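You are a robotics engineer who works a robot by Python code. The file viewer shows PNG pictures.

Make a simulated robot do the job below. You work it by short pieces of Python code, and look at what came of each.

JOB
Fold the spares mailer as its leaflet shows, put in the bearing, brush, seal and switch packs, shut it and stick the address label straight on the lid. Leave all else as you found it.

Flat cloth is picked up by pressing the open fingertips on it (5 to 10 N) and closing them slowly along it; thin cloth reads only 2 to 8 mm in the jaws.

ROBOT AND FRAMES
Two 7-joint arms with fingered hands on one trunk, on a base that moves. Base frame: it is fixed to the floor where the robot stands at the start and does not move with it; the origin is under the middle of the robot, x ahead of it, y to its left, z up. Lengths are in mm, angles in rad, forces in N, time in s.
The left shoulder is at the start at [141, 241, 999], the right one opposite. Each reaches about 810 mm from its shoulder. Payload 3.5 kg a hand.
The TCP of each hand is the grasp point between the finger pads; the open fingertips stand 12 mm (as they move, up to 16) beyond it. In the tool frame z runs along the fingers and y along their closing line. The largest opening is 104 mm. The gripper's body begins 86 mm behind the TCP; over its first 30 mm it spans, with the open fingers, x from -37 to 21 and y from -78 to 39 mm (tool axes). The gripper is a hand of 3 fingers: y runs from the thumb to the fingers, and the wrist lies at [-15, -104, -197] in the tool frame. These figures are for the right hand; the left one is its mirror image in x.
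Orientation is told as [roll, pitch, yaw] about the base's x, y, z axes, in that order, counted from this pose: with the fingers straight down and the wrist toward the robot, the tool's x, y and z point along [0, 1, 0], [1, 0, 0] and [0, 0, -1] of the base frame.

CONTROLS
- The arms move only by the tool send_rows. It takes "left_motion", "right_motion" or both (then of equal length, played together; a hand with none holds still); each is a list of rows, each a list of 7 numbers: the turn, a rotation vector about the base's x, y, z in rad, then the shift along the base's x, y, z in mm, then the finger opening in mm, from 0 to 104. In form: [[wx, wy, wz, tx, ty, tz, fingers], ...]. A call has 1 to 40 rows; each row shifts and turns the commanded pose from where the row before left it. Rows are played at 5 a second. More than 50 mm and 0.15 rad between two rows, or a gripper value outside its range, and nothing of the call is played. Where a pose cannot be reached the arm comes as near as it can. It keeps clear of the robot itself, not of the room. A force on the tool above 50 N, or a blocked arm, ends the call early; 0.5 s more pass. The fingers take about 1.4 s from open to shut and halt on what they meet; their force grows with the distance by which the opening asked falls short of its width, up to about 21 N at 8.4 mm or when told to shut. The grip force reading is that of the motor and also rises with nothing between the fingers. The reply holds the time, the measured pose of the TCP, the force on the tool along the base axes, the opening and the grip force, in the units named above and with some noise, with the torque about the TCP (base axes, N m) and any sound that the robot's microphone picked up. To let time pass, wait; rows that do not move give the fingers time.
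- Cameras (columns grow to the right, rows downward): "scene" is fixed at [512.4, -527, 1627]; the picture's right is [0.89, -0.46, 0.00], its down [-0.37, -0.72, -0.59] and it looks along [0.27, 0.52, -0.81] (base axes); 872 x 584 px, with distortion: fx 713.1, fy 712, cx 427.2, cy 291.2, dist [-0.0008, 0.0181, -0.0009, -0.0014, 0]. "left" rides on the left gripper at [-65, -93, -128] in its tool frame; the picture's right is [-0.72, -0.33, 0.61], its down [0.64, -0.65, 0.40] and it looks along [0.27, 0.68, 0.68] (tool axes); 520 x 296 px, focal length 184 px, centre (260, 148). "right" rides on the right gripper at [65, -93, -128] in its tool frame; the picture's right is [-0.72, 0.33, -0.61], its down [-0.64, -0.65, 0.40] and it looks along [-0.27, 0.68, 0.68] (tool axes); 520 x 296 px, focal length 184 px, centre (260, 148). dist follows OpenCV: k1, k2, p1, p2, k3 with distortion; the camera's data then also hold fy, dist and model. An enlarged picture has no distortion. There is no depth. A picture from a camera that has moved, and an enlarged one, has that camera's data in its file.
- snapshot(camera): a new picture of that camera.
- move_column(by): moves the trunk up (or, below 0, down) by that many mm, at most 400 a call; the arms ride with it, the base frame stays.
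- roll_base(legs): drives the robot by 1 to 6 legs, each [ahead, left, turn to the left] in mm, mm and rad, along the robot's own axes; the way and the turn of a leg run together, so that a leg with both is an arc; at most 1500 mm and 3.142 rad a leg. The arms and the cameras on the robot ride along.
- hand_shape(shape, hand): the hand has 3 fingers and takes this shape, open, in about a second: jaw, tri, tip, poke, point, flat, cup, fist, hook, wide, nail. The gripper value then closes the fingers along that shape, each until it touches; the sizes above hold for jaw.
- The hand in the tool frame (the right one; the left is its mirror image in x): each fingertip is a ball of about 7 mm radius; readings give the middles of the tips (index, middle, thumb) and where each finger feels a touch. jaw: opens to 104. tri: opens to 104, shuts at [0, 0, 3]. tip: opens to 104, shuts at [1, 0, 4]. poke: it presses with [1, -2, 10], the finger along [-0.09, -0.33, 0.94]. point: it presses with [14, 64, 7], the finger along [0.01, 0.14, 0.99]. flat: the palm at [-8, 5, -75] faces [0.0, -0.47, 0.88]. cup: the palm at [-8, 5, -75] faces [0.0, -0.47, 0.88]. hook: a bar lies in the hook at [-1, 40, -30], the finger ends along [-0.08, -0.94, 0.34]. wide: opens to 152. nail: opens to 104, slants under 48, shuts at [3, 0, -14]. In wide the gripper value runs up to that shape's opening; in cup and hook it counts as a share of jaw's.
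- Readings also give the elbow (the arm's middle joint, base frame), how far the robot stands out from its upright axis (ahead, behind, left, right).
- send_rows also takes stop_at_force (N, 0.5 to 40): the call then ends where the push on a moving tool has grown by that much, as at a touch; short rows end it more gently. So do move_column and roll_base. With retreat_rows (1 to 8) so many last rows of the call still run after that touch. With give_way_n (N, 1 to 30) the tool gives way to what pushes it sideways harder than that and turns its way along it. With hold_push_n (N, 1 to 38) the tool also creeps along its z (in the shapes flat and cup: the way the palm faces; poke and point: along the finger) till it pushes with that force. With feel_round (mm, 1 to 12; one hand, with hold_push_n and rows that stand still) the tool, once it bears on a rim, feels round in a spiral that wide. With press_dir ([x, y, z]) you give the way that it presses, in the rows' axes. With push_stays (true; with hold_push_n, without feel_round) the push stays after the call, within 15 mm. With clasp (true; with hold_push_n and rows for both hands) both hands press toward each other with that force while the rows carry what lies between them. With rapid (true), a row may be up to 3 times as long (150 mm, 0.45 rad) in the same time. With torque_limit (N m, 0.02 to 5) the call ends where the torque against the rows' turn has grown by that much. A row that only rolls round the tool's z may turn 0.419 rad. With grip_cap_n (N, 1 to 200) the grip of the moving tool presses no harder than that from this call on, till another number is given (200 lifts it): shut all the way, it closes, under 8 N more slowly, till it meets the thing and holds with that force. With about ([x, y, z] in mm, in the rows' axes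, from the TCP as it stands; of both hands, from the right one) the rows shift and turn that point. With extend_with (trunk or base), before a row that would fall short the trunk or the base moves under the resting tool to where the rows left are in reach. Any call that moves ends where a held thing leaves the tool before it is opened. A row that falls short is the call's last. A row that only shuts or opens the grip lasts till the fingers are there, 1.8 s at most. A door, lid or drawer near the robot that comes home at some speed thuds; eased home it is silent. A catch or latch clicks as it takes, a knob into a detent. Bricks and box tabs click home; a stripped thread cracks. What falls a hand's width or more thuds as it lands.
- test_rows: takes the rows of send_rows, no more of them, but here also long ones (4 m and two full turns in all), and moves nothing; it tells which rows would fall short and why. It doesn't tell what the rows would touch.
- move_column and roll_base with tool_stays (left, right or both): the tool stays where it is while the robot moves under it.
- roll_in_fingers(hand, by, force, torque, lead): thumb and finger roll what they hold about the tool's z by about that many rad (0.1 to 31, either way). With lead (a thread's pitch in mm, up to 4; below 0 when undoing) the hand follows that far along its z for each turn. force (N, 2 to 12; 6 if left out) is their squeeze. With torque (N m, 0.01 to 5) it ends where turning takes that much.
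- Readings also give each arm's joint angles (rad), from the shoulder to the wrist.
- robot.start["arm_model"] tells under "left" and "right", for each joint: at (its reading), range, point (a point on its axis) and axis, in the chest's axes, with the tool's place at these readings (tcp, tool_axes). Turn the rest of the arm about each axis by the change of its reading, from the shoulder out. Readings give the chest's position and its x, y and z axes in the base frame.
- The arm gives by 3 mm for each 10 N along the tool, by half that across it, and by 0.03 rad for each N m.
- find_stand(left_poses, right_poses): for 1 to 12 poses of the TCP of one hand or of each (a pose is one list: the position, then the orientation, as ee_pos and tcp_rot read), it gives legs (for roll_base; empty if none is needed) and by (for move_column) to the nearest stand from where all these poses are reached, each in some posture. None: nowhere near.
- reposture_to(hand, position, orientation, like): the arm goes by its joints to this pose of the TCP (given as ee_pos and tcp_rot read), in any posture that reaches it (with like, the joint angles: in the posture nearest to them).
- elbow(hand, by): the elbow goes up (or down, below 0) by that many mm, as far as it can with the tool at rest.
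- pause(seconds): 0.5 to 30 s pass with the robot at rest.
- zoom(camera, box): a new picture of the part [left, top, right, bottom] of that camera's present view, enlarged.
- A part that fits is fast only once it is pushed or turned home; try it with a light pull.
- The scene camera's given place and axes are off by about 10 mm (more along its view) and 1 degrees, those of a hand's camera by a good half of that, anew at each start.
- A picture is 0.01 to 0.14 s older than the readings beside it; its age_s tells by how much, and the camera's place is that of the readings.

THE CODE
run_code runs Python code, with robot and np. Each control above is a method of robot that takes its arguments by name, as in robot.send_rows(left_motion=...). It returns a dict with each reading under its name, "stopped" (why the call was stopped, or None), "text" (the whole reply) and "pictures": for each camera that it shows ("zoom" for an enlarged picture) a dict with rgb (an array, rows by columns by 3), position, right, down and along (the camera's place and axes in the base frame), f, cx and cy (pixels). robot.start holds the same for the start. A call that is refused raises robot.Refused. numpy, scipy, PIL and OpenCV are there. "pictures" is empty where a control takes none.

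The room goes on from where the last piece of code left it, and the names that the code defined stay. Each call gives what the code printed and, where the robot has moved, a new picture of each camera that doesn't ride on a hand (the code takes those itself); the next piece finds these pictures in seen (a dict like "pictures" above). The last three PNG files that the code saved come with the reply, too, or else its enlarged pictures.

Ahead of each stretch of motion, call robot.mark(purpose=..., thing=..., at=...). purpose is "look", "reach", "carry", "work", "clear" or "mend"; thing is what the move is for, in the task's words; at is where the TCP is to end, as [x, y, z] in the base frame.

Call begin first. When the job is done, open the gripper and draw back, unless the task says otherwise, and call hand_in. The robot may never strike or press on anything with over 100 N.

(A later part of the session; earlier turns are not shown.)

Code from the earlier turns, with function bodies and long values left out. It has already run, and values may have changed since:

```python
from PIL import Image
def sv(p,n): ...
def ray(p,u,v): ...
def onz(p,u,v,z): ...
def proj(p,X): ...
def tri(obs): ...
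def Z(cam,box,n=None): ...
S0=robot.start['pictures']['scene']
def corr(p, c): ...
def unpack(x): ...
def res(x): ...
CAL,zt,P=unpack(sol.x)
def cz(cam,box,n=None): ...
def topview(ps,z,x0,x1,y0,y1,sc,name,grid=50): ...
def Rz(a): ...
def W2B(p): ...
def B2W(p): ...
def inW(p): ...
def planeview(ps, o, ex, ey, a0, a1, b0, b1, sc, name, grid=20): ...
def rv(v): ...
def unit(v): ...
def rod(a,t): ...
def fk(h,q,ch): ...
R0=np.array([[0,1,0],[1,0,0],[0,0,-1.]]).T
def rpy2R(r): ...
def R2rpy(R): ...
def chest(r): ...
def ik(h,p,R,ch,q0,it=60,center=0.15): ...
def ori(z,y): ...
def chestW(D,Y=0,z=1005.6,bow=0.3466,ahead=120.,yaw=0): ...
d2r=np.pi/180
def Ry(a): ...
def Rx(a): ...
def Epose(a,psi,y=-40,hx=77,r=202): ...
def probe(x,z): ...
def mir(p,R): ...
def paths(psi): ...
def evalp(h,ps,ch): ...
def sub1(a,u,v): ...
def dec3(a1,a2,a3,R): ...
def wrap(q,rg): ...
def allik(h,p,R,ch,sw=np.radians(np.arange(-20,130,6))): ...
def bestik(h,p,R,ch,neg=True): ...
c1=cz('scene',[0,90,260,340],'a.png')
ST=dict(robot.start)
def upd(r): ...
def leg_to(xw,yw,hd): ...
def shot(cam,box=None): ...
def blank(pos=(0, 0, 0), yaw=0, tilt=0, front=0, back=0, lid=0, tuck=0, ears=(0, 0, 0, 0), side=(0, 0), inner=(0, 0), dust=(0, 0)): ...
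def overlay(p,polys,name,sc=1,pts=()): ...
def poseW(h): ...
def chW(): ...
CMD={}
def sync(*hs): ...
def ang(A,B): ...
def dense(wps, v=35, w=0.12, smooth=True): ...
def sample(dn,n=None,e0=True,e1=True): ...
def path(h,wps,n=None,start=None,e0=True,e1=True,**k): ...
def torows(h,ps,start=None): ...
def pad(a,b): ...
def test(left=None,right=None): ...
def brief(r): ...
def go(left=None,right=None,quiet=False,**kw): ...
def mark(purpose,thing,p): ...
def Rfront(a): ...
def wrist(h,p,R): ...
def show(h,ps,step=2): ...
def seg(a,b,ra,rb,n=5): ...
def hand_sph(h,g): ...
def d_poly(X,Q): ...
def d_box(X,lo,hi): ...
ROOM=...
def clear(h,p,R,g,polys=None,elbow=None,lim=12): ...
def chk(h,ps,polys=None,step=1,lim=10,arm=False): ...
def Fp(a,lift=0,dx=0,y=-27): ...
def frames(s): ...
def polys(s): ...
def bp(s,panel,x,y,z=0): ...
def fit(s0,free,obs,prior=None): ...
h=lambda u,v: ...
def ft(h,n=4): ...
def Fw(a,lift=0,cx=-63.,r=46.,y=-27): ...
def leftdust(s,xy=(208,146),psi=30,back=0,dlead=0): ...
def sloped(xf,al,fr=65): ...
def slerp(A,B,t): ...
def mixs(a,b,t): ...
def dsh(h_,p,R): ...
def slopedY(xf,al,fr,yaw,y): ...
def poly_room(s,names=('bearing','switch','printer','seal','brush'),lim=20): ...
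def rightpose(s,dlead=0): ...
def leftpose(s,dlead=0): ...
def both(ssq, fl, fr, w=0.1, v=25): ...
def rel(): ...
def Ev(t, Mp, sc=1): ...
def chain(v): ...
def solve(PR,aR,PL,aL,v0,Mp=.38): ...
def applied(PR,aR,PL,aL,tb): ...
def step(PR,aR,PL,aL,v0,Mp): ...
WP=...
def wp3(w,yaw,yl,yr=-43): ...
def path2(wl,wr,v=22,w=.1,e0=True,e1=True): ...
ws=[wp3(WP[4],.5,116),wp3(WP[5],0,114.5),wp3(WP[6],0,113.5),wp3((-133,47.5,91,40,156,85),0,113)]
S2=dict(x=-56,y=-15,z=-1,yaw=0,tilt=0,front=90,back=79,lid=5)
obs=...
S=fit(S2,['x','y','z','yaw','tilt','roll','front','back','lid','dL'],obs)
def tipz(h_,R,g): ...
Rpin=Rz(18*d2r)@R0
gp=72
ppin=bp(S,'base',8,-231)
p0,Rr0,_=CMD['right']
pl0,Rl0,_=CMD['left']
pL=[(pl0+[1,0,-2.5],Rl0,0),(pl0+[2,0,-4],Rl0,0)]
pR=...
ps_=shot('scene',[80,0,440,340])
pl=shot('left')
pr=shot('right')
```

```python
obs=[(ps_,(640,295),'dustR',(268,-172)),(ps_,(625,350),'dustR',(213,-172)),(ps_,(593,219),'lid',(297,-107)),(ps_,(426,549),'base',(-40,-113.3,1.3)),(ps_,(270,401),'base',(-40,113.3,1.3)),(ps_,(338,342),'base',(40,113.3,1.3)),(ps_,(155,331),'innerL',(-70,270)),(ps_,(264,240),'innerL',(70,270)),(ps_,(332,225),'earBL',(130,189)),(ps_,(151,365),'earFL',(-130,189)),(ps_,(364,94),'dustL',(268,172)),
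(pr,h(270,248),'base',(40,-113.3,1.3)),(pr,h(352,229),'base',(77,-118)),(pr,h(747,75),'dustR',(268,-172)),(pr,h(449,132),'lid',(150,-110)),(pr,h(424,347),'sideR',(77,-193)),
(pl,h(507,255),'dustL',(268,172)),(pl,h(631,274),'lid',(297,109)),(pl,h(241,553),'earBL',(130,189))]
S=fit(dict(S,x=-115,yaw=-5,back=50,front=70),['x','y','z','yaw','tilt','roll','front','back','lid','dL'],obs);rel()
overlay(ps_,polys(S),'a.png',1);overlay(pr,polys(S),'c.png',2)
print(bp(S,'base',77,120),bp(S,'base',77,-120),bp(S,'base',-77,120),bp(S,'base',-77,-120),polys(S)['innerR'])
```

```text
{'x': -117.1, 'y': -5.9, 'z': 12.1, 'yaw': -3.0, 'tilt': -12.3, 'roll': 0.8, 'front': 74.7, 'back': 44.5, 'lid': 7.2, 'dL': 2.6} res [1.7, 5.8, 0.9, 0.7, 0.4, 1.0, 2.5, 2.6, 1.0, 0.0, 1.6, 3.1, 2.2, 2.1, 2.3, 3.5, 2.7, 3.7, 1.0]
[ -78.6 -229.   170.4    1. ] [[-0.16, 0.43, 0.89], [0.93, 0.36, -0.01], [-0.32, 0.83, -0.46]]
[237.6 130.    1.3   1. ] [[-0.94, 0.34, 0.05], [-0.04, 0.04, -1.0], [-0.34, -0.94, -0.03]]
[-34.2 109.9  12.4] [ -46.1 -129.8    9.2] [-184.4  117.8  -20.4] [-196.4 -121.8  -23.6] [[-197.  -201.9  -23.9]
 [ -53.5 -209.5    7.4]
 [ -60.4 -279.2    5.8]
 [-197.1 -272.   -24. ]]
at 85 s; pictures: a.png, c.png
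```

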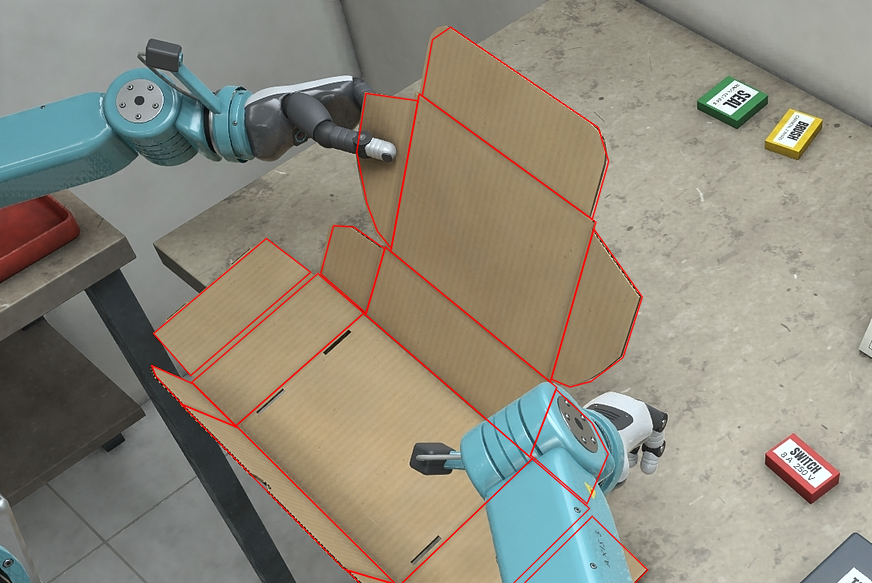

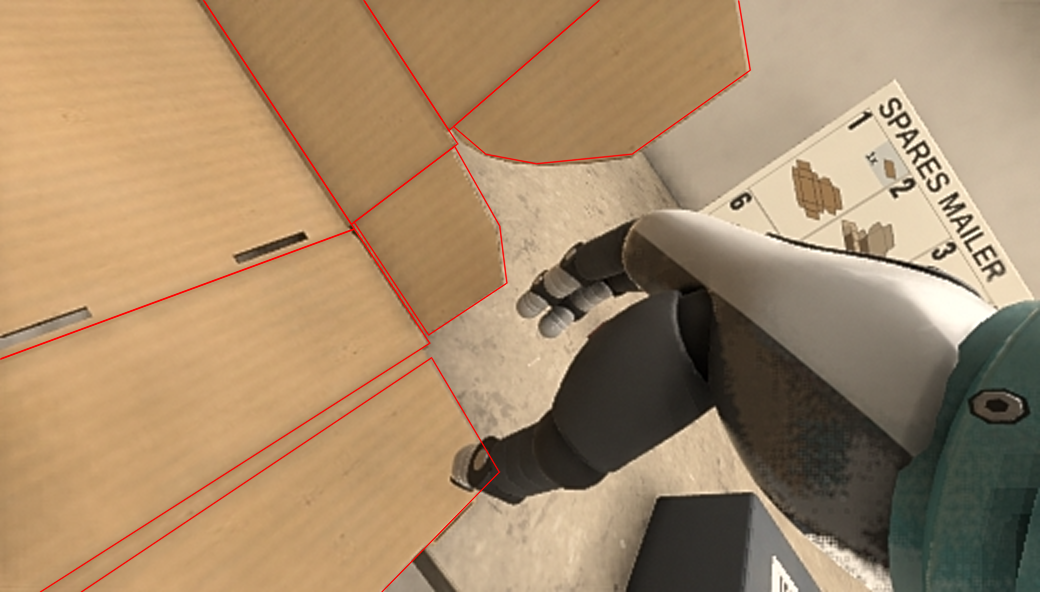

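```python
LP=np.array([238.,128.5,0])
ST_=dict(x=-56,y=-15,z=-1,yaw=0,tilt=0,front=75,back=40,lid=3)
Sa=dict(x=-90,y=-10,z=5,yaw=0,tilt=-4,front=75,back=41,lid=4)
pL=path('left',[(leftpose(Sa)[0],Rz(3*d2r)@leftpose(Sa,12)[1],0),(leftpose(ST_)[0],Rz(3*d2r)@leftpose(ST_,8)[1],0)],v=18,w=.09)
print(len(pL),pL[-1][0],dsh('left',*pL[-1][:2]),test(left=pL).split('left fingertips')[0],clear('right',*CMD['right'],polys(ST_),lim=30))
mark('mend','spares mailer',pL[-1][0])
r=go(left=pL);print(ft('left',2))
ps_=shot('scene',[80,0,480,360]);overlay(ps_,polys(ST_),'a.png',1)
pl=shot('left');overlay(pl,polys(ST_),'b.png',2)
pr=shot('right');overlay(pr,polys(ST_),'c.png',2)
```

```text
9 [141.2 113.5 104.7] 527 every row is in reach
 []
t=87.1 stopped=None
 left: p=[140.7 114.9 105.8] err=[-0.5  1.4  1.1] aerr=0.4 F=[ 0.4 -0.7  0. ] T=[0.033, 0.03, -0.03] w=0.1 g=20.5 elb=[-230.  379.  188.] q=[1.2, 0.57, -1.0, 1.08, 1.99, -0.67, 1.07]
 right: p=[ -51.8 -239.1   55.3] err=[ 0.3 -1.8  0.1] aerr=0.4 F=[ 0.3 -0.2  0.1] T=[-0.013, 0.048, 0.0] w=71.7 g=0.0 elb=[-316. -505.  285.] q=[1.51, 1.15, -1.52, 2.16, 0.89, -1.0, 0.87]
  left_touch: [[-4.8, 1.2, 3.7], [10.3, -0.8, 2.7], [1.7, -3.4, 2.4]]
  left joints allow a turn about the tool's z of: [1.222, -0.698]
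([0.16, -0.22, 0.04], [0.056, 0.048, -0.015])
at 88 s; pictures: scene, a.png, b.png, c.png
```

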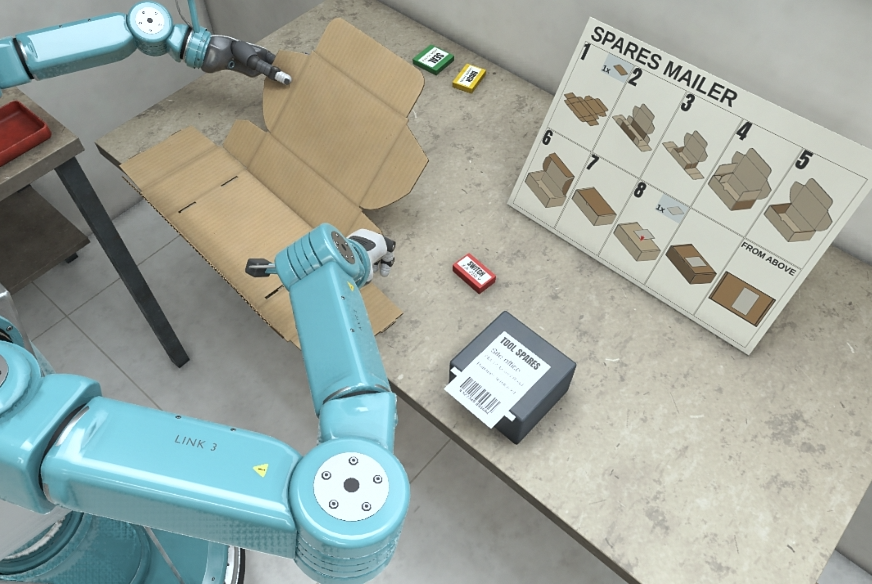

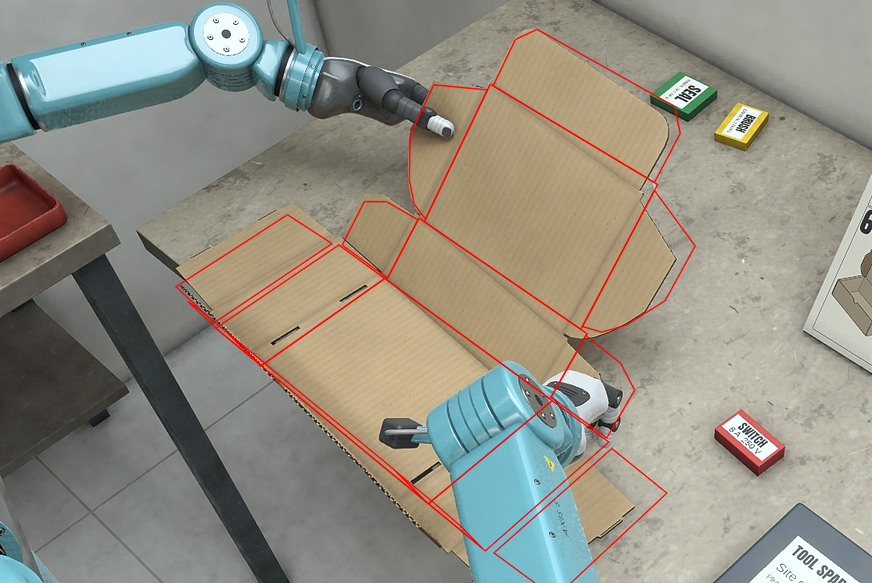

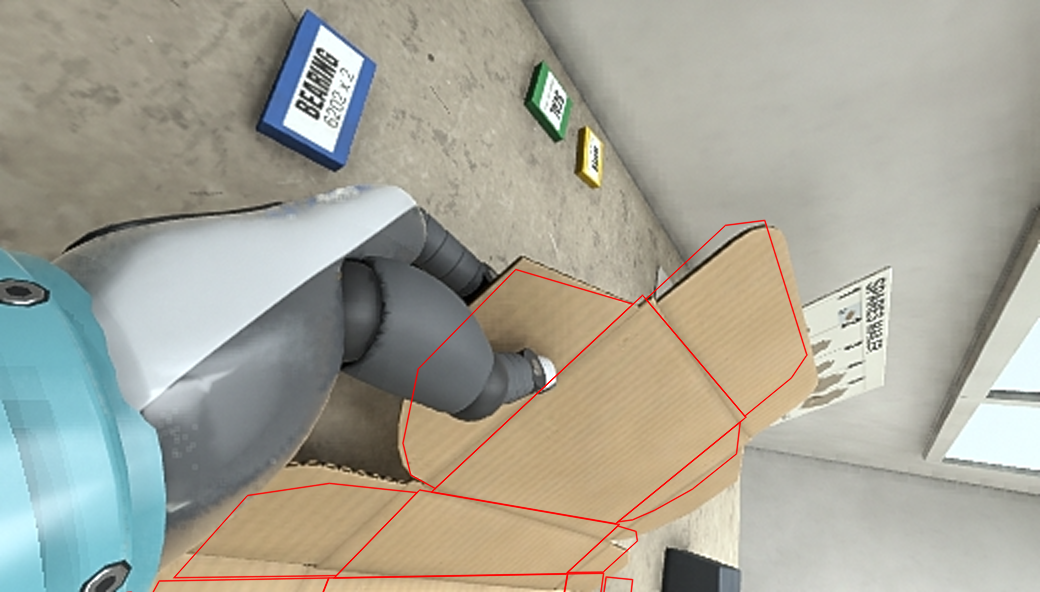

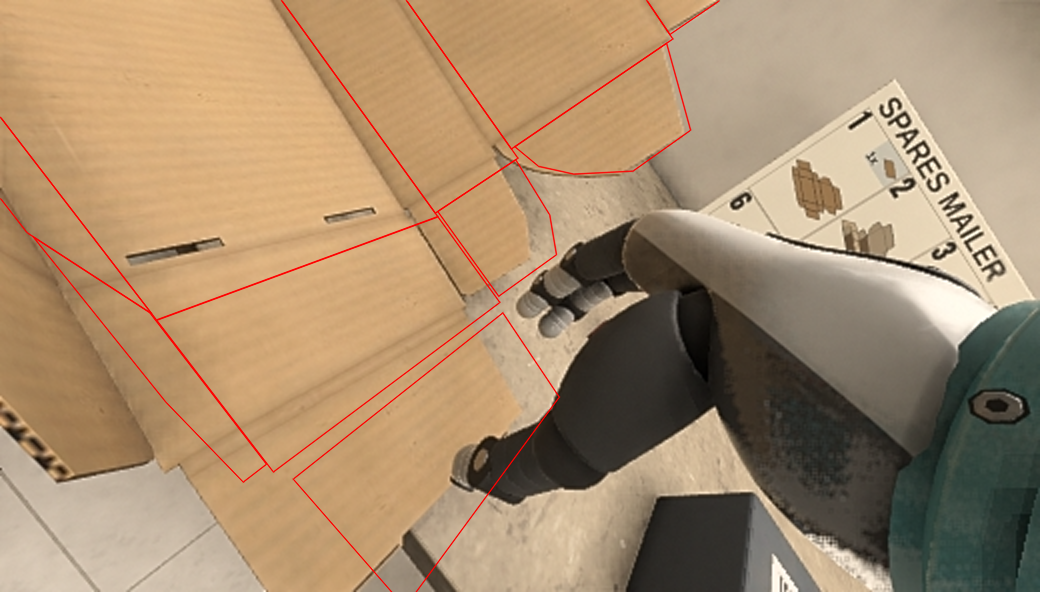

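```python
obs=[(ps_,(676,256),'dustR',(268,-172)),(ps_,(643,313),'dustR',(213,-172)),(ps_,(642,192),'lid',(297,-107)),(ps_,(285,334),'base',(-40,113.3,1.3)),(ps_,(353,292),'base',(40,113.3,1.3)),(ps_,(177,268),'innerL',(-70,270)),(ps_,(289,203),'innerL',(70,270)),(ps_,(363,196),'earBL',(130,189)),(ps_,(634,507),'innerR',(70,-270)),(ps_,(433,84),'dustL',(268,172)),
(pr,h(176,251),'base',(-40,-113.3,1.3)),(pr,h(350,215),'base',(40,-113.3,1.3)),(pr,h(681,133),'dustR',(268,-172)),(pr,h(496,148),'lid',(150,-110)),(pr,h(165,472),'sideR',(-77,-193)),(pr,h(60,480),'earFR',(-130,-189)),(pr,h(519,415),'innerR',(70,-270)),
(pl,h(522,259),'dustL',(268,172)),(pl,h(651,300),'lid',(297,109))]
S=fit(ST_,['x','y','z','yaw','tilt','roll','front','back','lid','dL'],obs);rel()
overlay(pr,polys(S),'c.png',2)
print(bp(S,'base',77,120),bp(S,'base',77,-120),bp(S,'base',-77,120),bp(S,'base',-77,-120),polys(S)['innerR'])
```

```text
{'x': -63.6, 'y': 1.9, 'z': -2.5, 'yaw': -4.4, 'tilt': -0.2, 'roll': 0.4, 'front': 73.2, 'back': 40.6, 'lid': 3.9, 'dL': -0.9} res [3.4, 1.3, 1.8, 2.0, 2.1, 2.8, 1.5, 1.6, 0.3, 3.3, 2.3, 2.5, 1.9, 3.3, 1.5, 0.1, 4.4, 1.6, 1.6]
[-104.  -239.1  120.5    1. ] [[-0.11, 0.27, 0.96], [0.92, 0.38, -0.0], [-0.37, 0.88, -0.29]]
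[237.  129.   -0.6   1. ] [[-0.99, 0.09, 0.1], [-0.09, 0.15, -0.99], [-0.1, -0.99, -0.14]]
[ 22.4 115.6  -3.1] [   3.9 -123.7   -4.5] [-131.1  127.5   -3.6] [-149.6 -111.8   -5.1] [[-152.3 -191.8   -5.6]
 [  -5.7 -203.2   -5. ]
 [ -14.6 -272.7   -5.5]
 [-154.2 -261.9   -6. ]]
at 88 s; pictures: c.png
```

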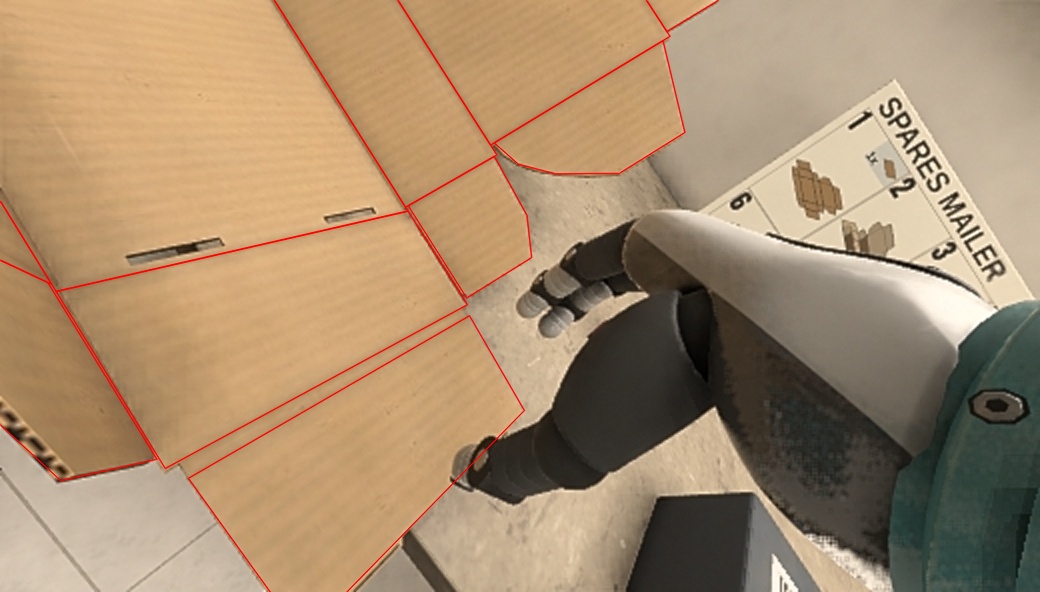

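```python
gp=56;Rpin=Rz((16+S['yaw'])*d2r)@R0
ppin=bp(S,'base',24,-228);ppin[2]=-2.2-tipz('right',Rpin,gp)
print(ppin,[ (np.linalg.inv(frames(S)['base'])@np.append(ppin+Rpin@hand_sph('right',gp)[k][0][0],1))[:2] for k in('itip','mtip','ttip')])
mark('reach','mailer right side panel',ppin)
pR=path('right',[(ppin+[0,0,14],Rpin,gp),(ppin+[0,0,3],Rpin,gp,10)],v=20)
r=go(right=pR,quiet=True)
r=go(right=[pR[-1]]*5,hold_push_n=7)
```

```text
[ -57.2 -227.3    9.3] [array([  56. , -212.5]), array([  60.7, -228.9]), array([ -10.1, -237.7])]
t=90.8 stopped=None
 left: p=[140.8 114.7 106.7] err=[-0.4  1.2  2. ] aerr=0.3 F=[-0.9  0.6 -0.2] T=[0.072, 0.047, -0.03] w=0.1 g=21.3 elb=[-230.  379.  188.] q=[1.2, 0.57, -1.0, 1.09, 1.99, -0.67, 1.07]
 right: p=[ -55.8 -228.1    7.7] err=[ 1.4 -0.8 -4.6] aerr=0.4 F=[-1.2 -0.5  8. ] T=[-0.001, 0.108, 0.0] w=56.2 g=0.0 elb=[-303. -493.  261.] q=[1.38, 1.08, -1.54, 2.14, 0.66, -1.03, 1.09]
  left_mean force: [0.0, -0.03, -0.13]
  left_touch: [[-6.1, -0.4, 4.2], [9.9, -2.8, 3.1], [1.2, -3.7, 3.4]]
  right_mean force: [-0.04, -0.32, 4.08]
  right_touch: [[10.2, 37.1, 11.7], [-8.6, 33.8, 12.1], [4.4, -41.1, 11.4]]
  right joints allow a turn about the tool's z of: [2.094, -3.665]
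at 91 s; pictures: scene
```

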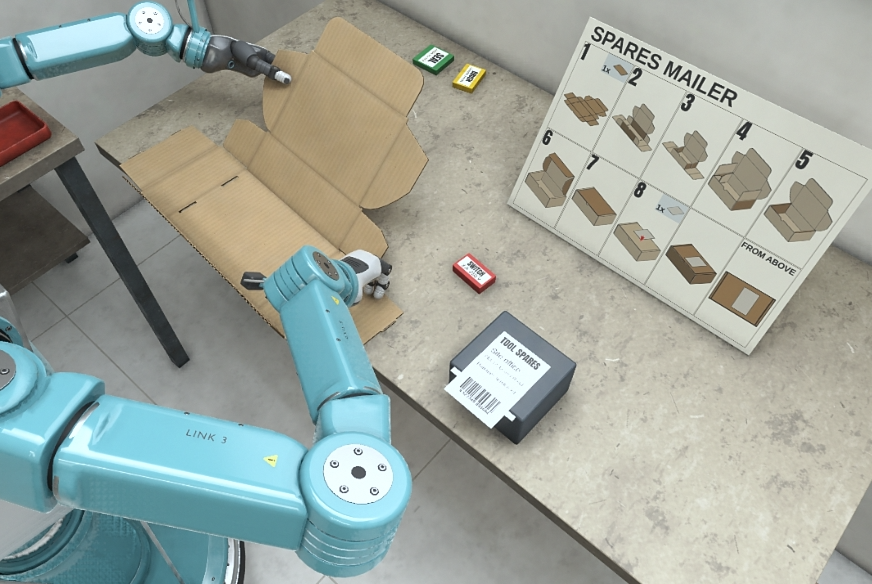

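```python
ROOM['table']=([-107,-1300,-35],[505,355,-6])
def moveS(a,b):
    A=frames(dict(x=a['x'],y=a['y'],yaw=a['yaw']))['base'];B=frames(dict(x=b['x'],y=b['y'],yaw=b['yaw']))['base'];return B@np.linalg.inv(A)
def app(M,c): return ((M@np.append(c[0],1))[:3],M[:3,:3]@c[1],c[2])
CMD['right']=(poseW('right')[0]-[0,0,2.2],CMD['right'][1],gp)
Sn=dict(S,x=-60,y=-10,yaw=0);M=moveS(S,Sn)
pL,pR=path2([app(M,CMD['left'])],[app(M,CMD['right'])],v=8)
print(len(pL),pL[-1][0],pR[-1][0])
mark('mend','spares mailer',pR[-1][0])
r=go(left=pL,right=pR)
ps_=shot('scene',[80,0,480,360]);overlay(ps_,polys(Sn),'a.png',1)
pr=shot('right');overlay(pr,polys(Sn),'c.png',2)
```

```text
4 [135.6 117.  104.7] [ -34.5 -238.7    5.5]
t=92.1 stopped=None
 left: p=[134.6 117.1 107.7] err=[-1.  0.  3.] aerr=0.6 F=[-0.3  0.   0.7] T=[0.089, 0.062, -0.05] w=0.1 g=21.2 elb=[-245.  401.  191.] q=[1.19, 0.65, -1.07, 1.24, 1.89, -0.53, 1.26]
 right: p=[ -35.9 -237.8    8. ] err=[-1.4  0.9  2.5] aerr=0.5 F=[-1.7  1.   7.1] T=[-0.018, 0.254, -0.01] w=56.0 g=0.1 elb=[-307. -494.  263.] q=[1.41, 1.08, -1.54, 2.04, 0.76, -0.92, 0.93]
  left_touch: [[-6.4, 0.2, 4.7], [10.1, -1.6, 3.0], [-0.4, -3.7, 3.3]]
  right_touch: [-, [-8.7, 33.5, 11.5], [3.5, -40.0, 10.9]]
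  left joints allow a turn about the tool's z of: [1.396, -0.873]
  right joints allow a turn about the tool's z of: [2.269, -3.491]
at 92 s; pictures: scene, a.png, c.png
```

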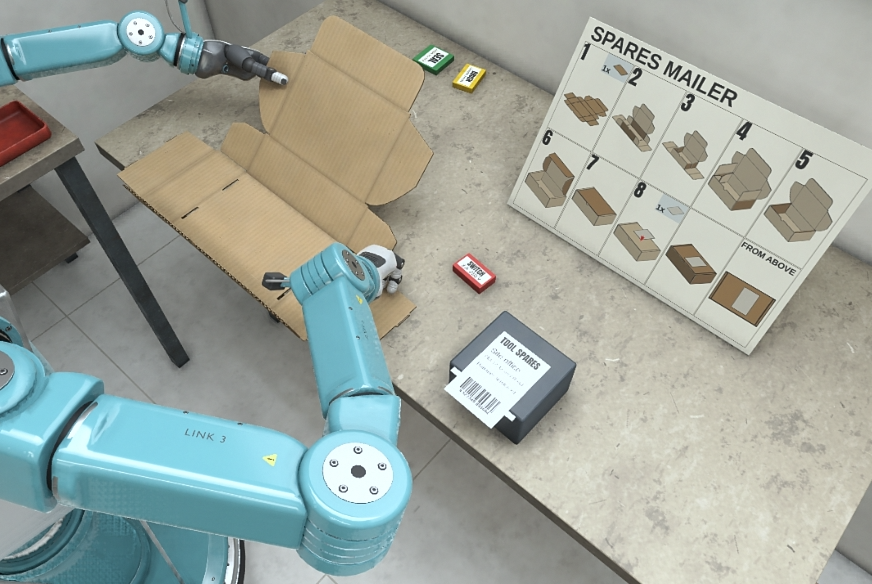

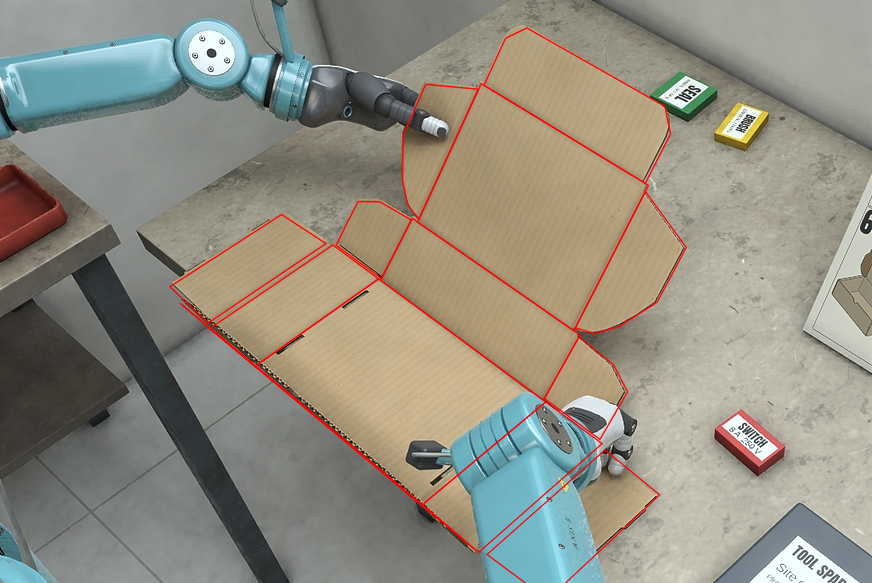

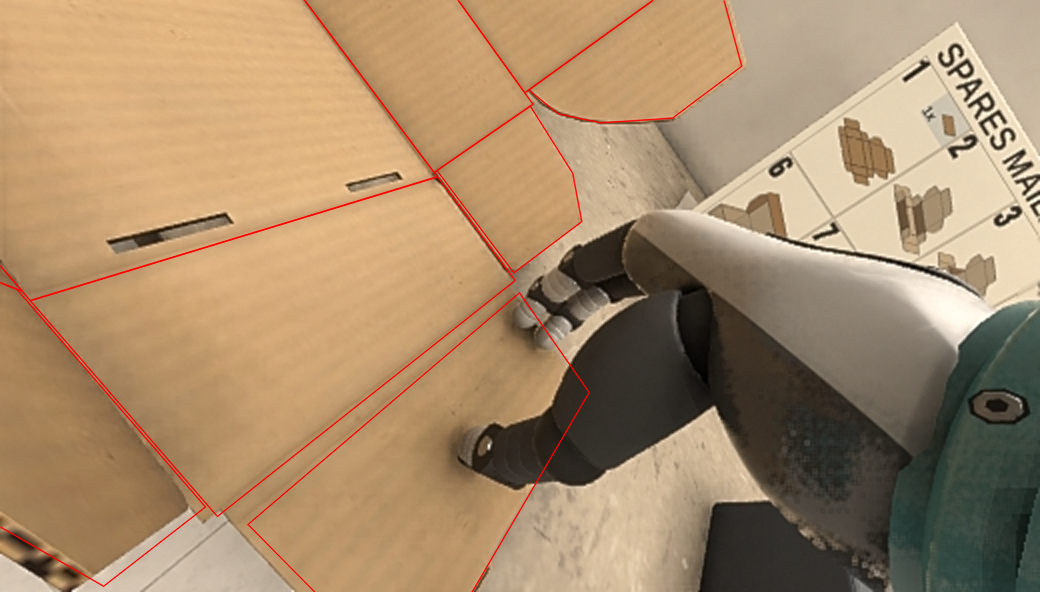

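```python
S=dict(x=-60.5,y=-9.5,z=-2.8,yaw=0,tilt=0,roll=0,front=73,back=40,lid=4,dL=0)
def side(h_,lean,yaw=0):
    # fingers down, closing line across the box, thumb outward; lean outward; yaw>0 brings the wrist toward the robot
    R=Rz(yaw*d2r)@Rx(-lean*d2r)@ori([0,0,-1],[0,-1,0])
    return R if h_=='left' else mir(np.zeros(3),R)[1]
def touchpose(h_,R,g,pt,n,keys=('itip','mtip'),gap=0):
    # TCP so that the finger tips lie against the plane through pt on the side n (n points from the plate to the fingers)
    sp=[(R@c,r) for k in keys for c,r in hand_sph(h_,g)[k]];mid=np.mean([c for c,r in sp],0)
    d=min((c-mid)@n-r for c,r in sp);return pt+n*(1.3+gap-d)-mid
def lidpush(s,R,g,xy):
    F=frames(s)['lid'];return (touchpose('left',R,g,bp(s,'lid',*xy),-F[:3,2]),R,g)
Sx=lambda b,l:dict(S,back=b,lid=l)
w1=[(leftpose(Sx(b,l))[0]-[0,0,dz],leftpose(Sx(b,l),0)[1],0) for b,l,dz in((55,5,0),(72,7,1),(88,7,1),(100,7,1))]
Ra=leftpose(Sx(100,7))[1]
Rb=Ry(-8*d2r)@Rx(-62*d2r)@R0
Rc=Rz(-38*d2r)@Rx(0)@R0;Rc=Rx(-45*d2r)@Rc
Rd=Rx(-30*d2r)@Rz(-68*d2r)@R0
Re=side('left',22,12)
w2=[lidpush(Sx(104,7),slerp(Ra,Rb,.5),45,(238,124)),lidpush(Sx(108,7),Rb,95,(236,123)),lidpush(Sx(114,7),Rc,104,(232,122)),lidpush(Sx(122,7),Rd,100,(224,120)),lidpush(Sx(134,6),Re,55,(212,112)),lidpush(Sx(146,5),Re,15,(200,104)),lidpush(Sx(158,1),Re,10,(192,100))]
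sts=[Sx(104,7),Sx(108,7),Sx(114,7),Sx(122,7),Sx(134,6),Sx(146,5),Sx(158,1)]
for i in range(len(w2)):
    for t in((.5,1) if i else (1,)):
        a,b=w2[max(i-1,0)],w2[i];s=mixs(sts[max(i-1,0)],sts[i],t);c=(a[0]*(1-t)+b[0]*t,slerp(a[1],b[1],t),a[2]*(1-t)+b[2]*t)
        print(round(s['back']),c[0].round(),round(c[2]),dsh('left',*c[:2]),round(bestik('left',*c[:2],chW(),False)[0],2),clear('left',*c,polys(s),lim=10))
pA=path('left',w1,e1=False,v=25,w=.11);pB=path('left',w2,start=pA[-1],e0=False,v=22,w=.11)
print(len(pA),len(pB),test(left=pA+pB))
```

```text
104 [-53. 117. 149.] 45 349 0.46 [(0, 'mtip', 'dustL'), (3, 'itip', 'dustL'), (4, 'index', 'dustL'), (7, 'middle', 'dustL'), (9, 'itip', 'lid')]
106 [-70. 116. 147.] 70 320 0.33 [(0, 'index', 'dustL'), (0, 'mtip', 'dustL'), (4, 'itip', 'dustL'), (6, 'middle', 'dustL'), (8, 'itip', 'lid')]
108 [-87. 116. 144.] 95 292 0.22 [(-3, 'index', 'dustL'), (0, 'mtip', 'dustL'), (2, 'middle', 'dustL'), (4, 'itip', 'dustL'), (8, 'itip', 'lid')]
111 [-91. 128. 130.] 100 315 0.31 [(1, 'index', 'dustL'), (4, 'mtip', 'dustL'), (5, 'itip', 'dustL'), (8, 'itip', 'lid'), (10, 'middle', 'dustL')]
114 [-94. 139. 117.] 104 333 0.39 [(-1, 'index', 'dustL'), (0, 'itip', 'dustL'), (3, 'itip', 'lid'), (4, 'mtip', 'dustL')]
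118 [-88. 148. 109.] 102 362 0.51 [(2, 'itip', 'dustL'), (4, 'index', 'dustL'), (4, 'itip', 'lid'), (9, 'mtip', 'dustL')]
122 [-82. 157. 101.] 100 386 0.62 [(0, 'itip', 'dustL'), (3, 'itip', 'lid'), (4, 'index', 'dustL'), (10, 'mtip', 'dustL')]
128 [-82. 146.  95.] 78 382 0.6 [(0, 'itip', 'dustL'), (0, 'itip', 'lid'), (6, 'index', 'dustL'), (9, 'index', 'lid'), (10, 'mtip', 'dustL')]
134 [-82. 135.  89.] 55 377 0.58 [(0, 'itip', 'dustL'), (0, 'itip', 'lid'), (0, 'thumb', 'dustL'), (7, 'ttip', 'dustL'), (8, 'index', 'dustL'), (9, 'index', 'lid')]
140 [-85. 122.  80.] 35 375 0.57 [(-6, 'thumb', 'dustL'), (-2, 'ttip', 'dustL'), (0, 'itip', 'lid'), (1, 'itip', 'dustL'), (10, 'index', 'dustL'), (10, 'index', 'lid'), (10, 'mtip', 'dustL'), (10, 'mtip', 'lid')]
146 [-87. 109.  70.] 15 374 0.57 [(-9, 'ttip', 'dustL'), (0, 'itip', 'lid'), (1, 'thumb', 'dustL'), (2, 'itip', 'dustL'), (8, 'mtip', 'dustL'), (8, 'mtip', 'lid')]
152 [-89. 105.  59.] 12 375 0.57 [(-9, 'ttip', 'dustL'), (0, 'itip', 'lid'), (2, 'thumb', 'dustL'), (4, 'itip', 'dustL'), (7, 'mtip', 'lid'), (8, 'mtip', 'dustL'), (8, 'ttip', 'lid')]
158 [-91. 102.  48.] 10 377 0.58 [(-8, 'ttip', 'dustL'), (0, 'itip', 'lid'), (3, 'thumb', 'dustL'), (4, 'ttip', 'lid'), (5, 'itip', 'dustL'), (6, 'mtip', 'lid'), (7, 'mtip', 'dustL')]
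11 26 every row is in reach
left fingertips at the last pose, as now bent (base frame): [[516.0, 291.0, 835.0], [529.0, 301.0, 834.0], [514.0, 304.0, 832.0]]
at 92 s; pictures: scene
```

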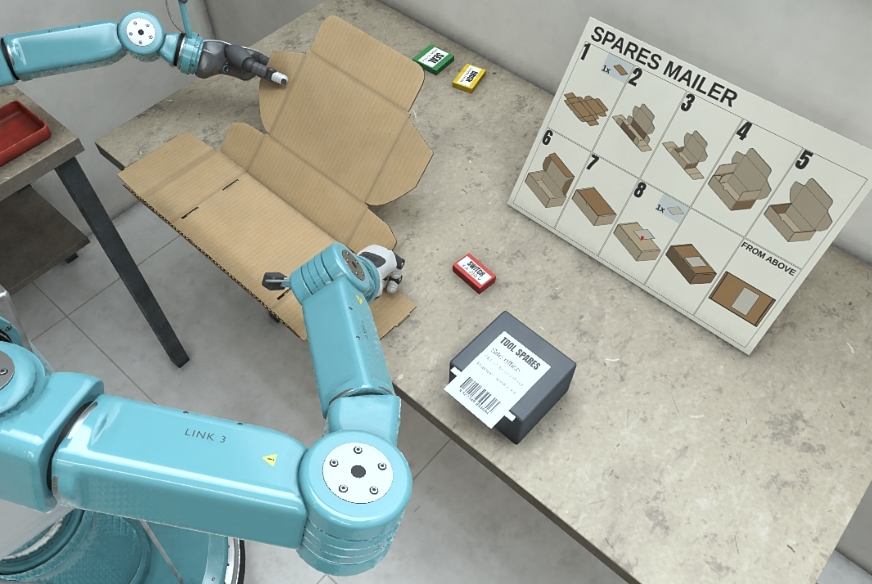

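```python
Rd=Rx(-27*d2r)@Rz(-70*d2r)@R0;Re=side('left',12,8);Rf=side('left',4,4)
sts=[Sx(104,7),Sx(108,7),Sx(114,7),Sx(122,7),Sx(134,6),Sx(146,5),Sx(158,1)]
w2=[lidpush(s,R,g,xy) for s,R,g,xy in zip(sts,[slerp(Ra,Rb,.5),Ry(5*d2r)@Rb,Rc,Rd,Re,Rf,Rf],[45,95,104,104,104,104,104],[(238,124),(236,123),(232,122),(224,118),(212,110),(200,104),(192,100)])]
for i in range(len(w2)):
    for t in((.5,1) if i else (1,)):
        a,b=w2[max(i-1,0)],w2[i];s=mixs(sts[max(i-1,0)],sts[i],t);c=(a[0]*(1-t)+b[0]*t,slerp(a[1],b[1],t),a[2]*(1-t)+b[2]*t)
        print(round(s['back']),[x for x in clear('left',*c,polys(s),lim=12) if x[1] not in('itip','mtip')])
pA=path('left',w1,v=25,w=.11);pB=path('left',w2,start=pA[-1],v=22,w=.11)
print(len(pA),len(pB),test(left=pA+pB).split('left fingertips')[0])
mark('work','mailer back wall',pA[-1][0])
r=go(right=[CMD['right']]*4,hold_push_n=22,push_stays=True,quiet=True)
r=go(left=pA)
ps_=shot('scene',[80,0,480,360]);overlay(ps_,polys(Sx(100,7)),'a.png',1)
pr=shot('right');overlay(pr,polys(Sx(100,7)),'c.png',2)
```

```text
104 [(4, 'index', 'dustL'), (7, 'middle', 'dustL')]
106 [(2, 'index', 'dustL'), (7, 'middle', 'dustL')]
108 [(0, 'index', 'dustL'), (3, 'middle', 'dustL')]
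111 [(3, 'index', 'dustL'), (11, 'middle', 'dustL')]
114 [(-1, 'index', 'dustL')]
118 [(5, 'index', 'dustL'), (12, 'index', 'lid')]
122 [(4, 'index', 'dustL'), (11, 'index', 'lid')]
128 [(7, 'index', 'dustL'), (10, 'index', 'lid')]
134 [(8, 'index', 'dustL'), (9, 'index', 'lid')]
140 [(10, 'index', 'dustL'), (10, 'index', 'lid')]
146 [(10, 'index', 'dustL'), (10, 'index', 'lid')]
152 [(11, 'index', 'dustL'), (11, 'index', 'lid')]
158 [(11, 'index', 'lid'), (12, 'index', 'dustL')]
11 26 every row is in reach

t=97.3 stopped=stopped in row 11 (left hand): the arm was blocked (forearm on something outside); the commanded pose is now the measured one
 left: p=[-22.8 120.4 165.5] err=[-0.6  1.4 14.6] aerr=0.2 F=[ 0.1 -3.7 -2.3] T=[-0.01, 0.058, 0.02] w=0.1 g=21.4 elb=[-389.  398.   80.] q=[0.4, 0.58, -0.28, 1.81, 2.16, -0.53, -0.08]
 right: p=[ -34.1 -235.9    8.4] err=[0.5 2.8 2.9] aerr=0.6 F=[-0.   1.5 20.5] T=[-0.083, 0.527, 0.04] w=56.5 g=0.1 elb=[-301. -492.  262.] q=[1.41, 1.07, -1.54, 2.03, 0.77, -0.92, 0.92]
  left_touch: [[-4.4, -1.2, 4.5], [10.8, -2.3, 3.7], [-0.5, -4.1, 3.0]]
  right_still pressing with: 22
  right_touch: [[9.4, 36.2, 12.3], [-11.1, 33.0, 12.2], [3.2, -42.1, 11.7]]
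  left joints allow a turn about the tool's z of: [1.92, -3.491]
  the left forearm leant on something, up to 48 N
  hardest press of base, trunk or arm so far: 48 N
  stops so far: 1
  stopped in row 11 (left hand): the arm was blocked (forearm on something outside); the commanded pose is now the measured one
at 97 s; hardest press of base, trunk or arm so far: 48 N; pictures: scene, a.png, c.png
```

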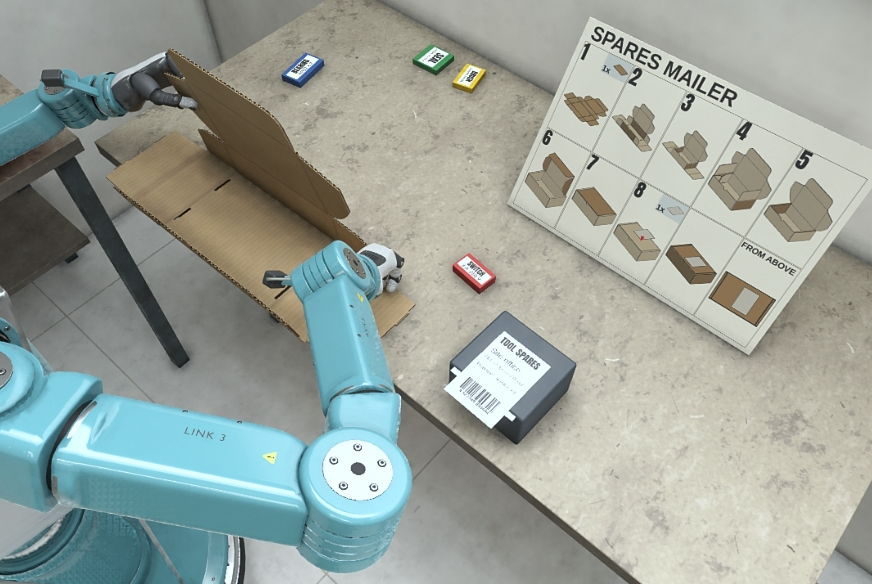

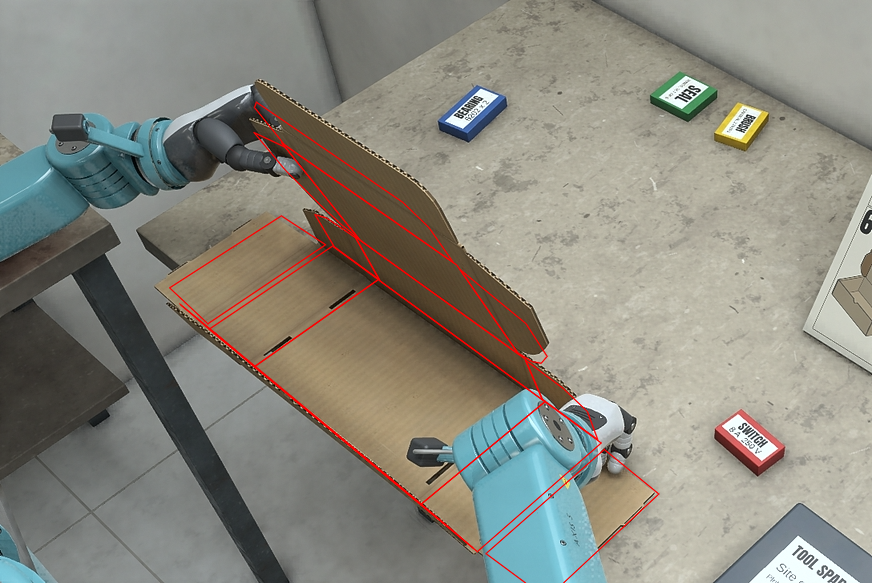

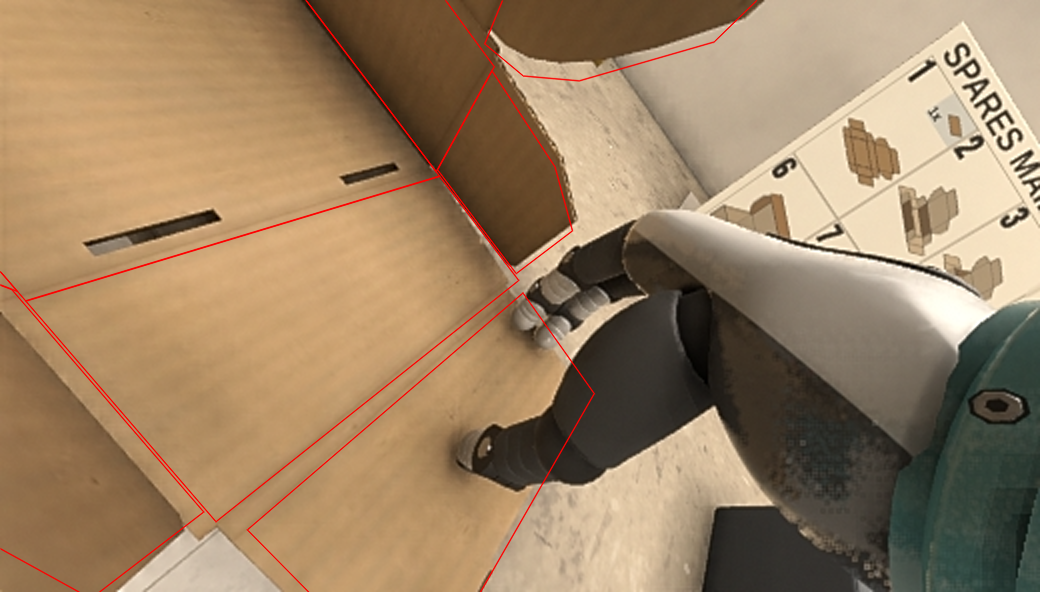

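```python
mark('mend','left elbow',CMD['left'][0])
r=upd(robot.elbow(hand='left',by=150));print(brief(r))
a=Z('scene',[0,60,150,200],'a.png')
ps_=shot('scene',[80,0,480,360]);overlay(ps_,polys(Sx(100,7)),'b.png',1)
Image.fromarray(S0['rgb'][60:200,0:210]).resize((872,581),Image.LANCZOS).save('c.png')
```

```text
t=98.7 stopped=None
 left: p=[-23.1 120.  165.2] err=[-0.4 -0.4 -0.3] aerr=0.2 F=[ 0.4 -2.2 -1.4] T=[-0.023, 0.052, 0.04] w=0.1 g=20.6 elb=[-374.  442.  122.] q=[0.53, 0.8, -0.57, 1.81, 2.77, -0.36, -0.55]
 right: p=[ -33.8 -235.7    8.3] err=[0.8 3.  2.8] aerr=0.6 F=[-0.3  1.2 22.8] T=[-0.103, 0.557, 0.04] w=55.9 g=0.7 elb=[-302. -493.  263.] q=[1.41, 1.07, -1.54, 2.03, 0.76, -0.92, 0.92]
  left_touch: [[-4.4, -1.3, 3.7], [10.0, -1.1, 3.4], [0.1, -4.1, 3.1]]
  left hand out of reach, approached as far as the arm can: row 1
  right_still pressing with: 22
  right_touch: [[10.5, 35.8, 12.3], [-10.5, 32.5, 11.9], [3.8, -41.9, 11.2]]
  hardest press of base, trunk or arm so far: 48 N
  stops so far: 1
at 99 s; hardest press of base, trunk or arm so far: 48 N; pictures: scene, a.png, b.png, c.png
```

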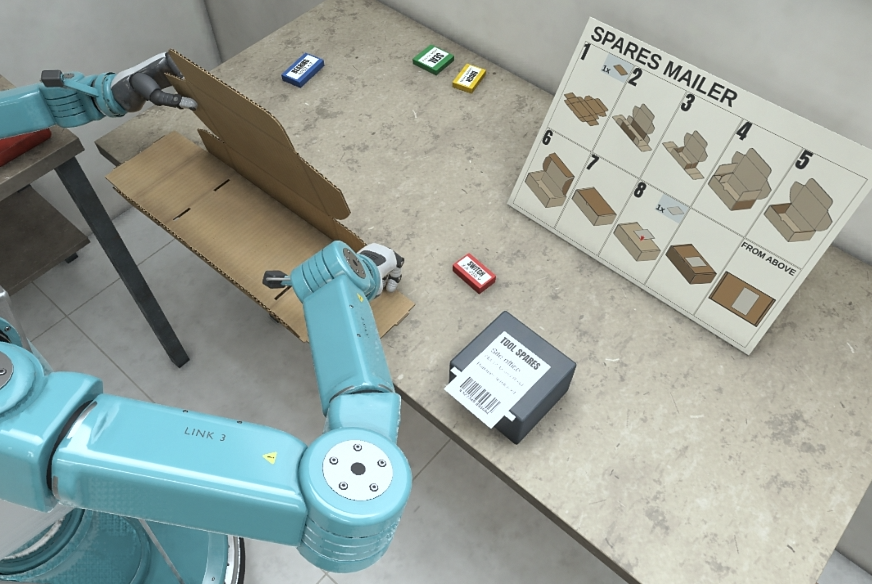

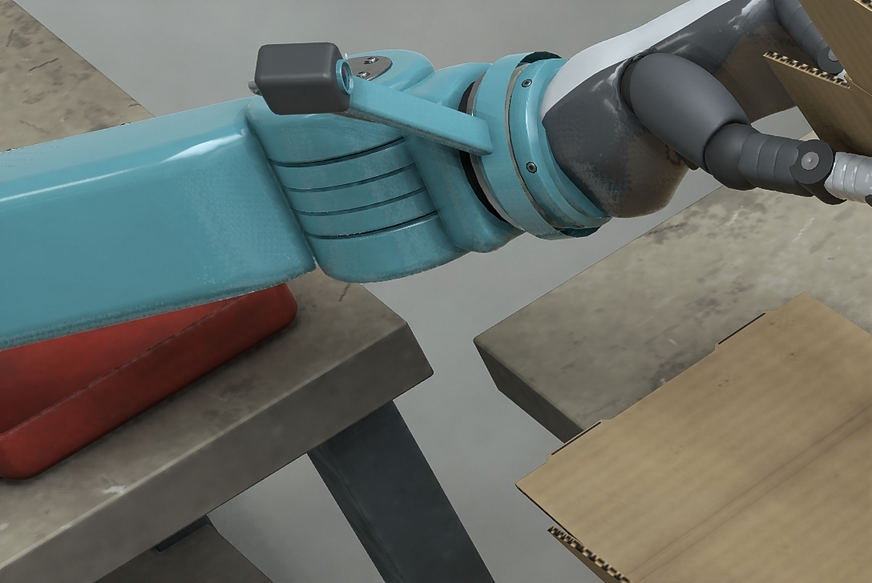

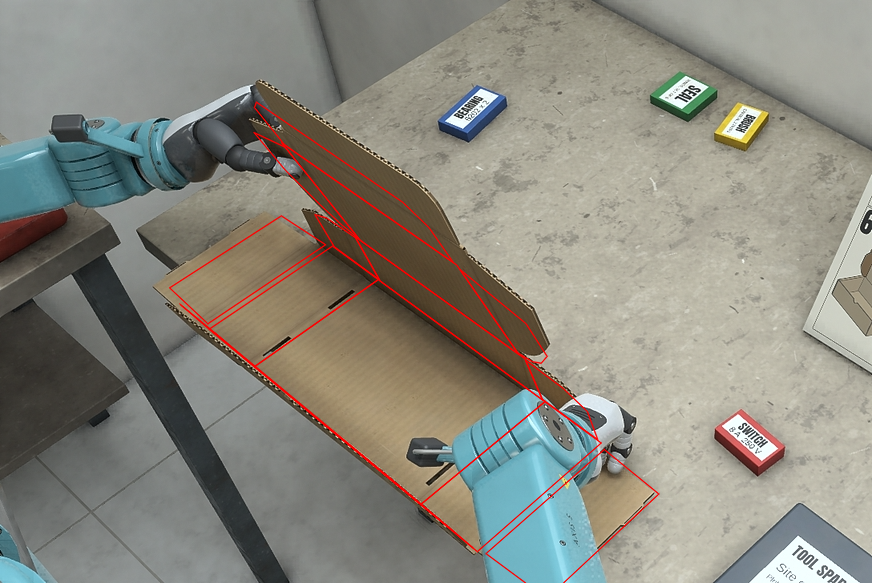

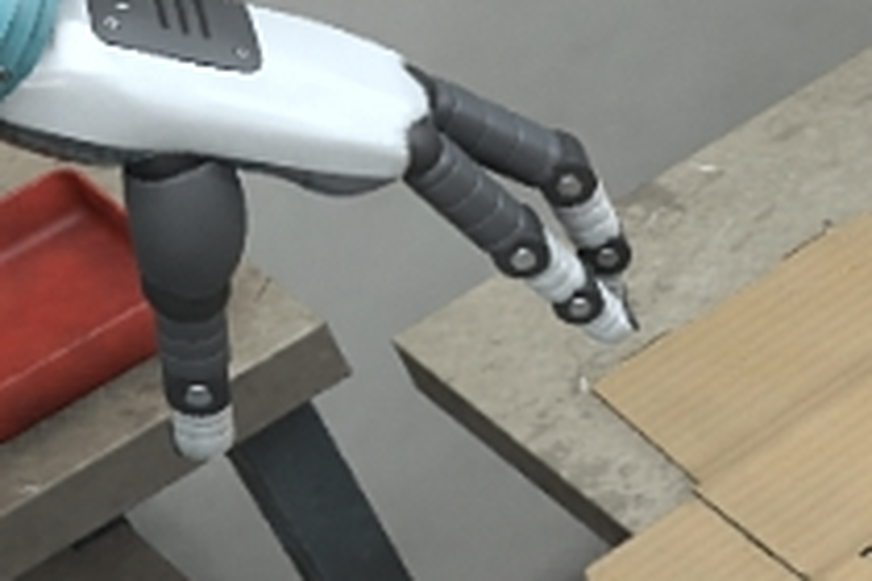

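```python
PICS=[]
_shot=shot
def shot(cam,box=None):
    p=_shot(cam,box);PICS.append((ST['time'],cam,p));return p
pl=shot('left');p,R=poseW('left')
MOUNT={'left':dict(position=R.T@(pl['position']-p),**{k:R.T@pl[k] for k in('right','down','along')})}
def fakecam(h_,p,R):
    m=MOUNT[h_];return dict(position=p+R@m['position'],right=R@m['right'],down=R@m['down'],along=R@m['along'],f=184.4,cx=260,cy=148)
fc=fakecam('left',np.array([-121.3,224.2,336.3]),R0)
print(tri([(fc,621/2,514/2),(inW(c1),229,113)]),tri([(fc,617/2,494/2),(inW(c1),266,122)]))
print(tri([(fc,608/2,556/2),(inW(corr(a,CAL['scene'])),290,283)]))
Image.fromarray(pl['rgb']).resize((1040,592),Image.LANCZOS).save('a.png')
```

```text
(array([-127.5,  347.2,   26.1]), [0.4446142469299476, 0.444614246929972]) (array([-104.4,  351.7,   -0.5]), [1.8894702152650493, 1.8894702152649534])
(array([-156.1,  367.7,   54.4]), [1.2735910388728224, 1.2735910388729028])
at 99 s; hardest press of base, trunk or arm so far: 48 N; pictures: a.png
```

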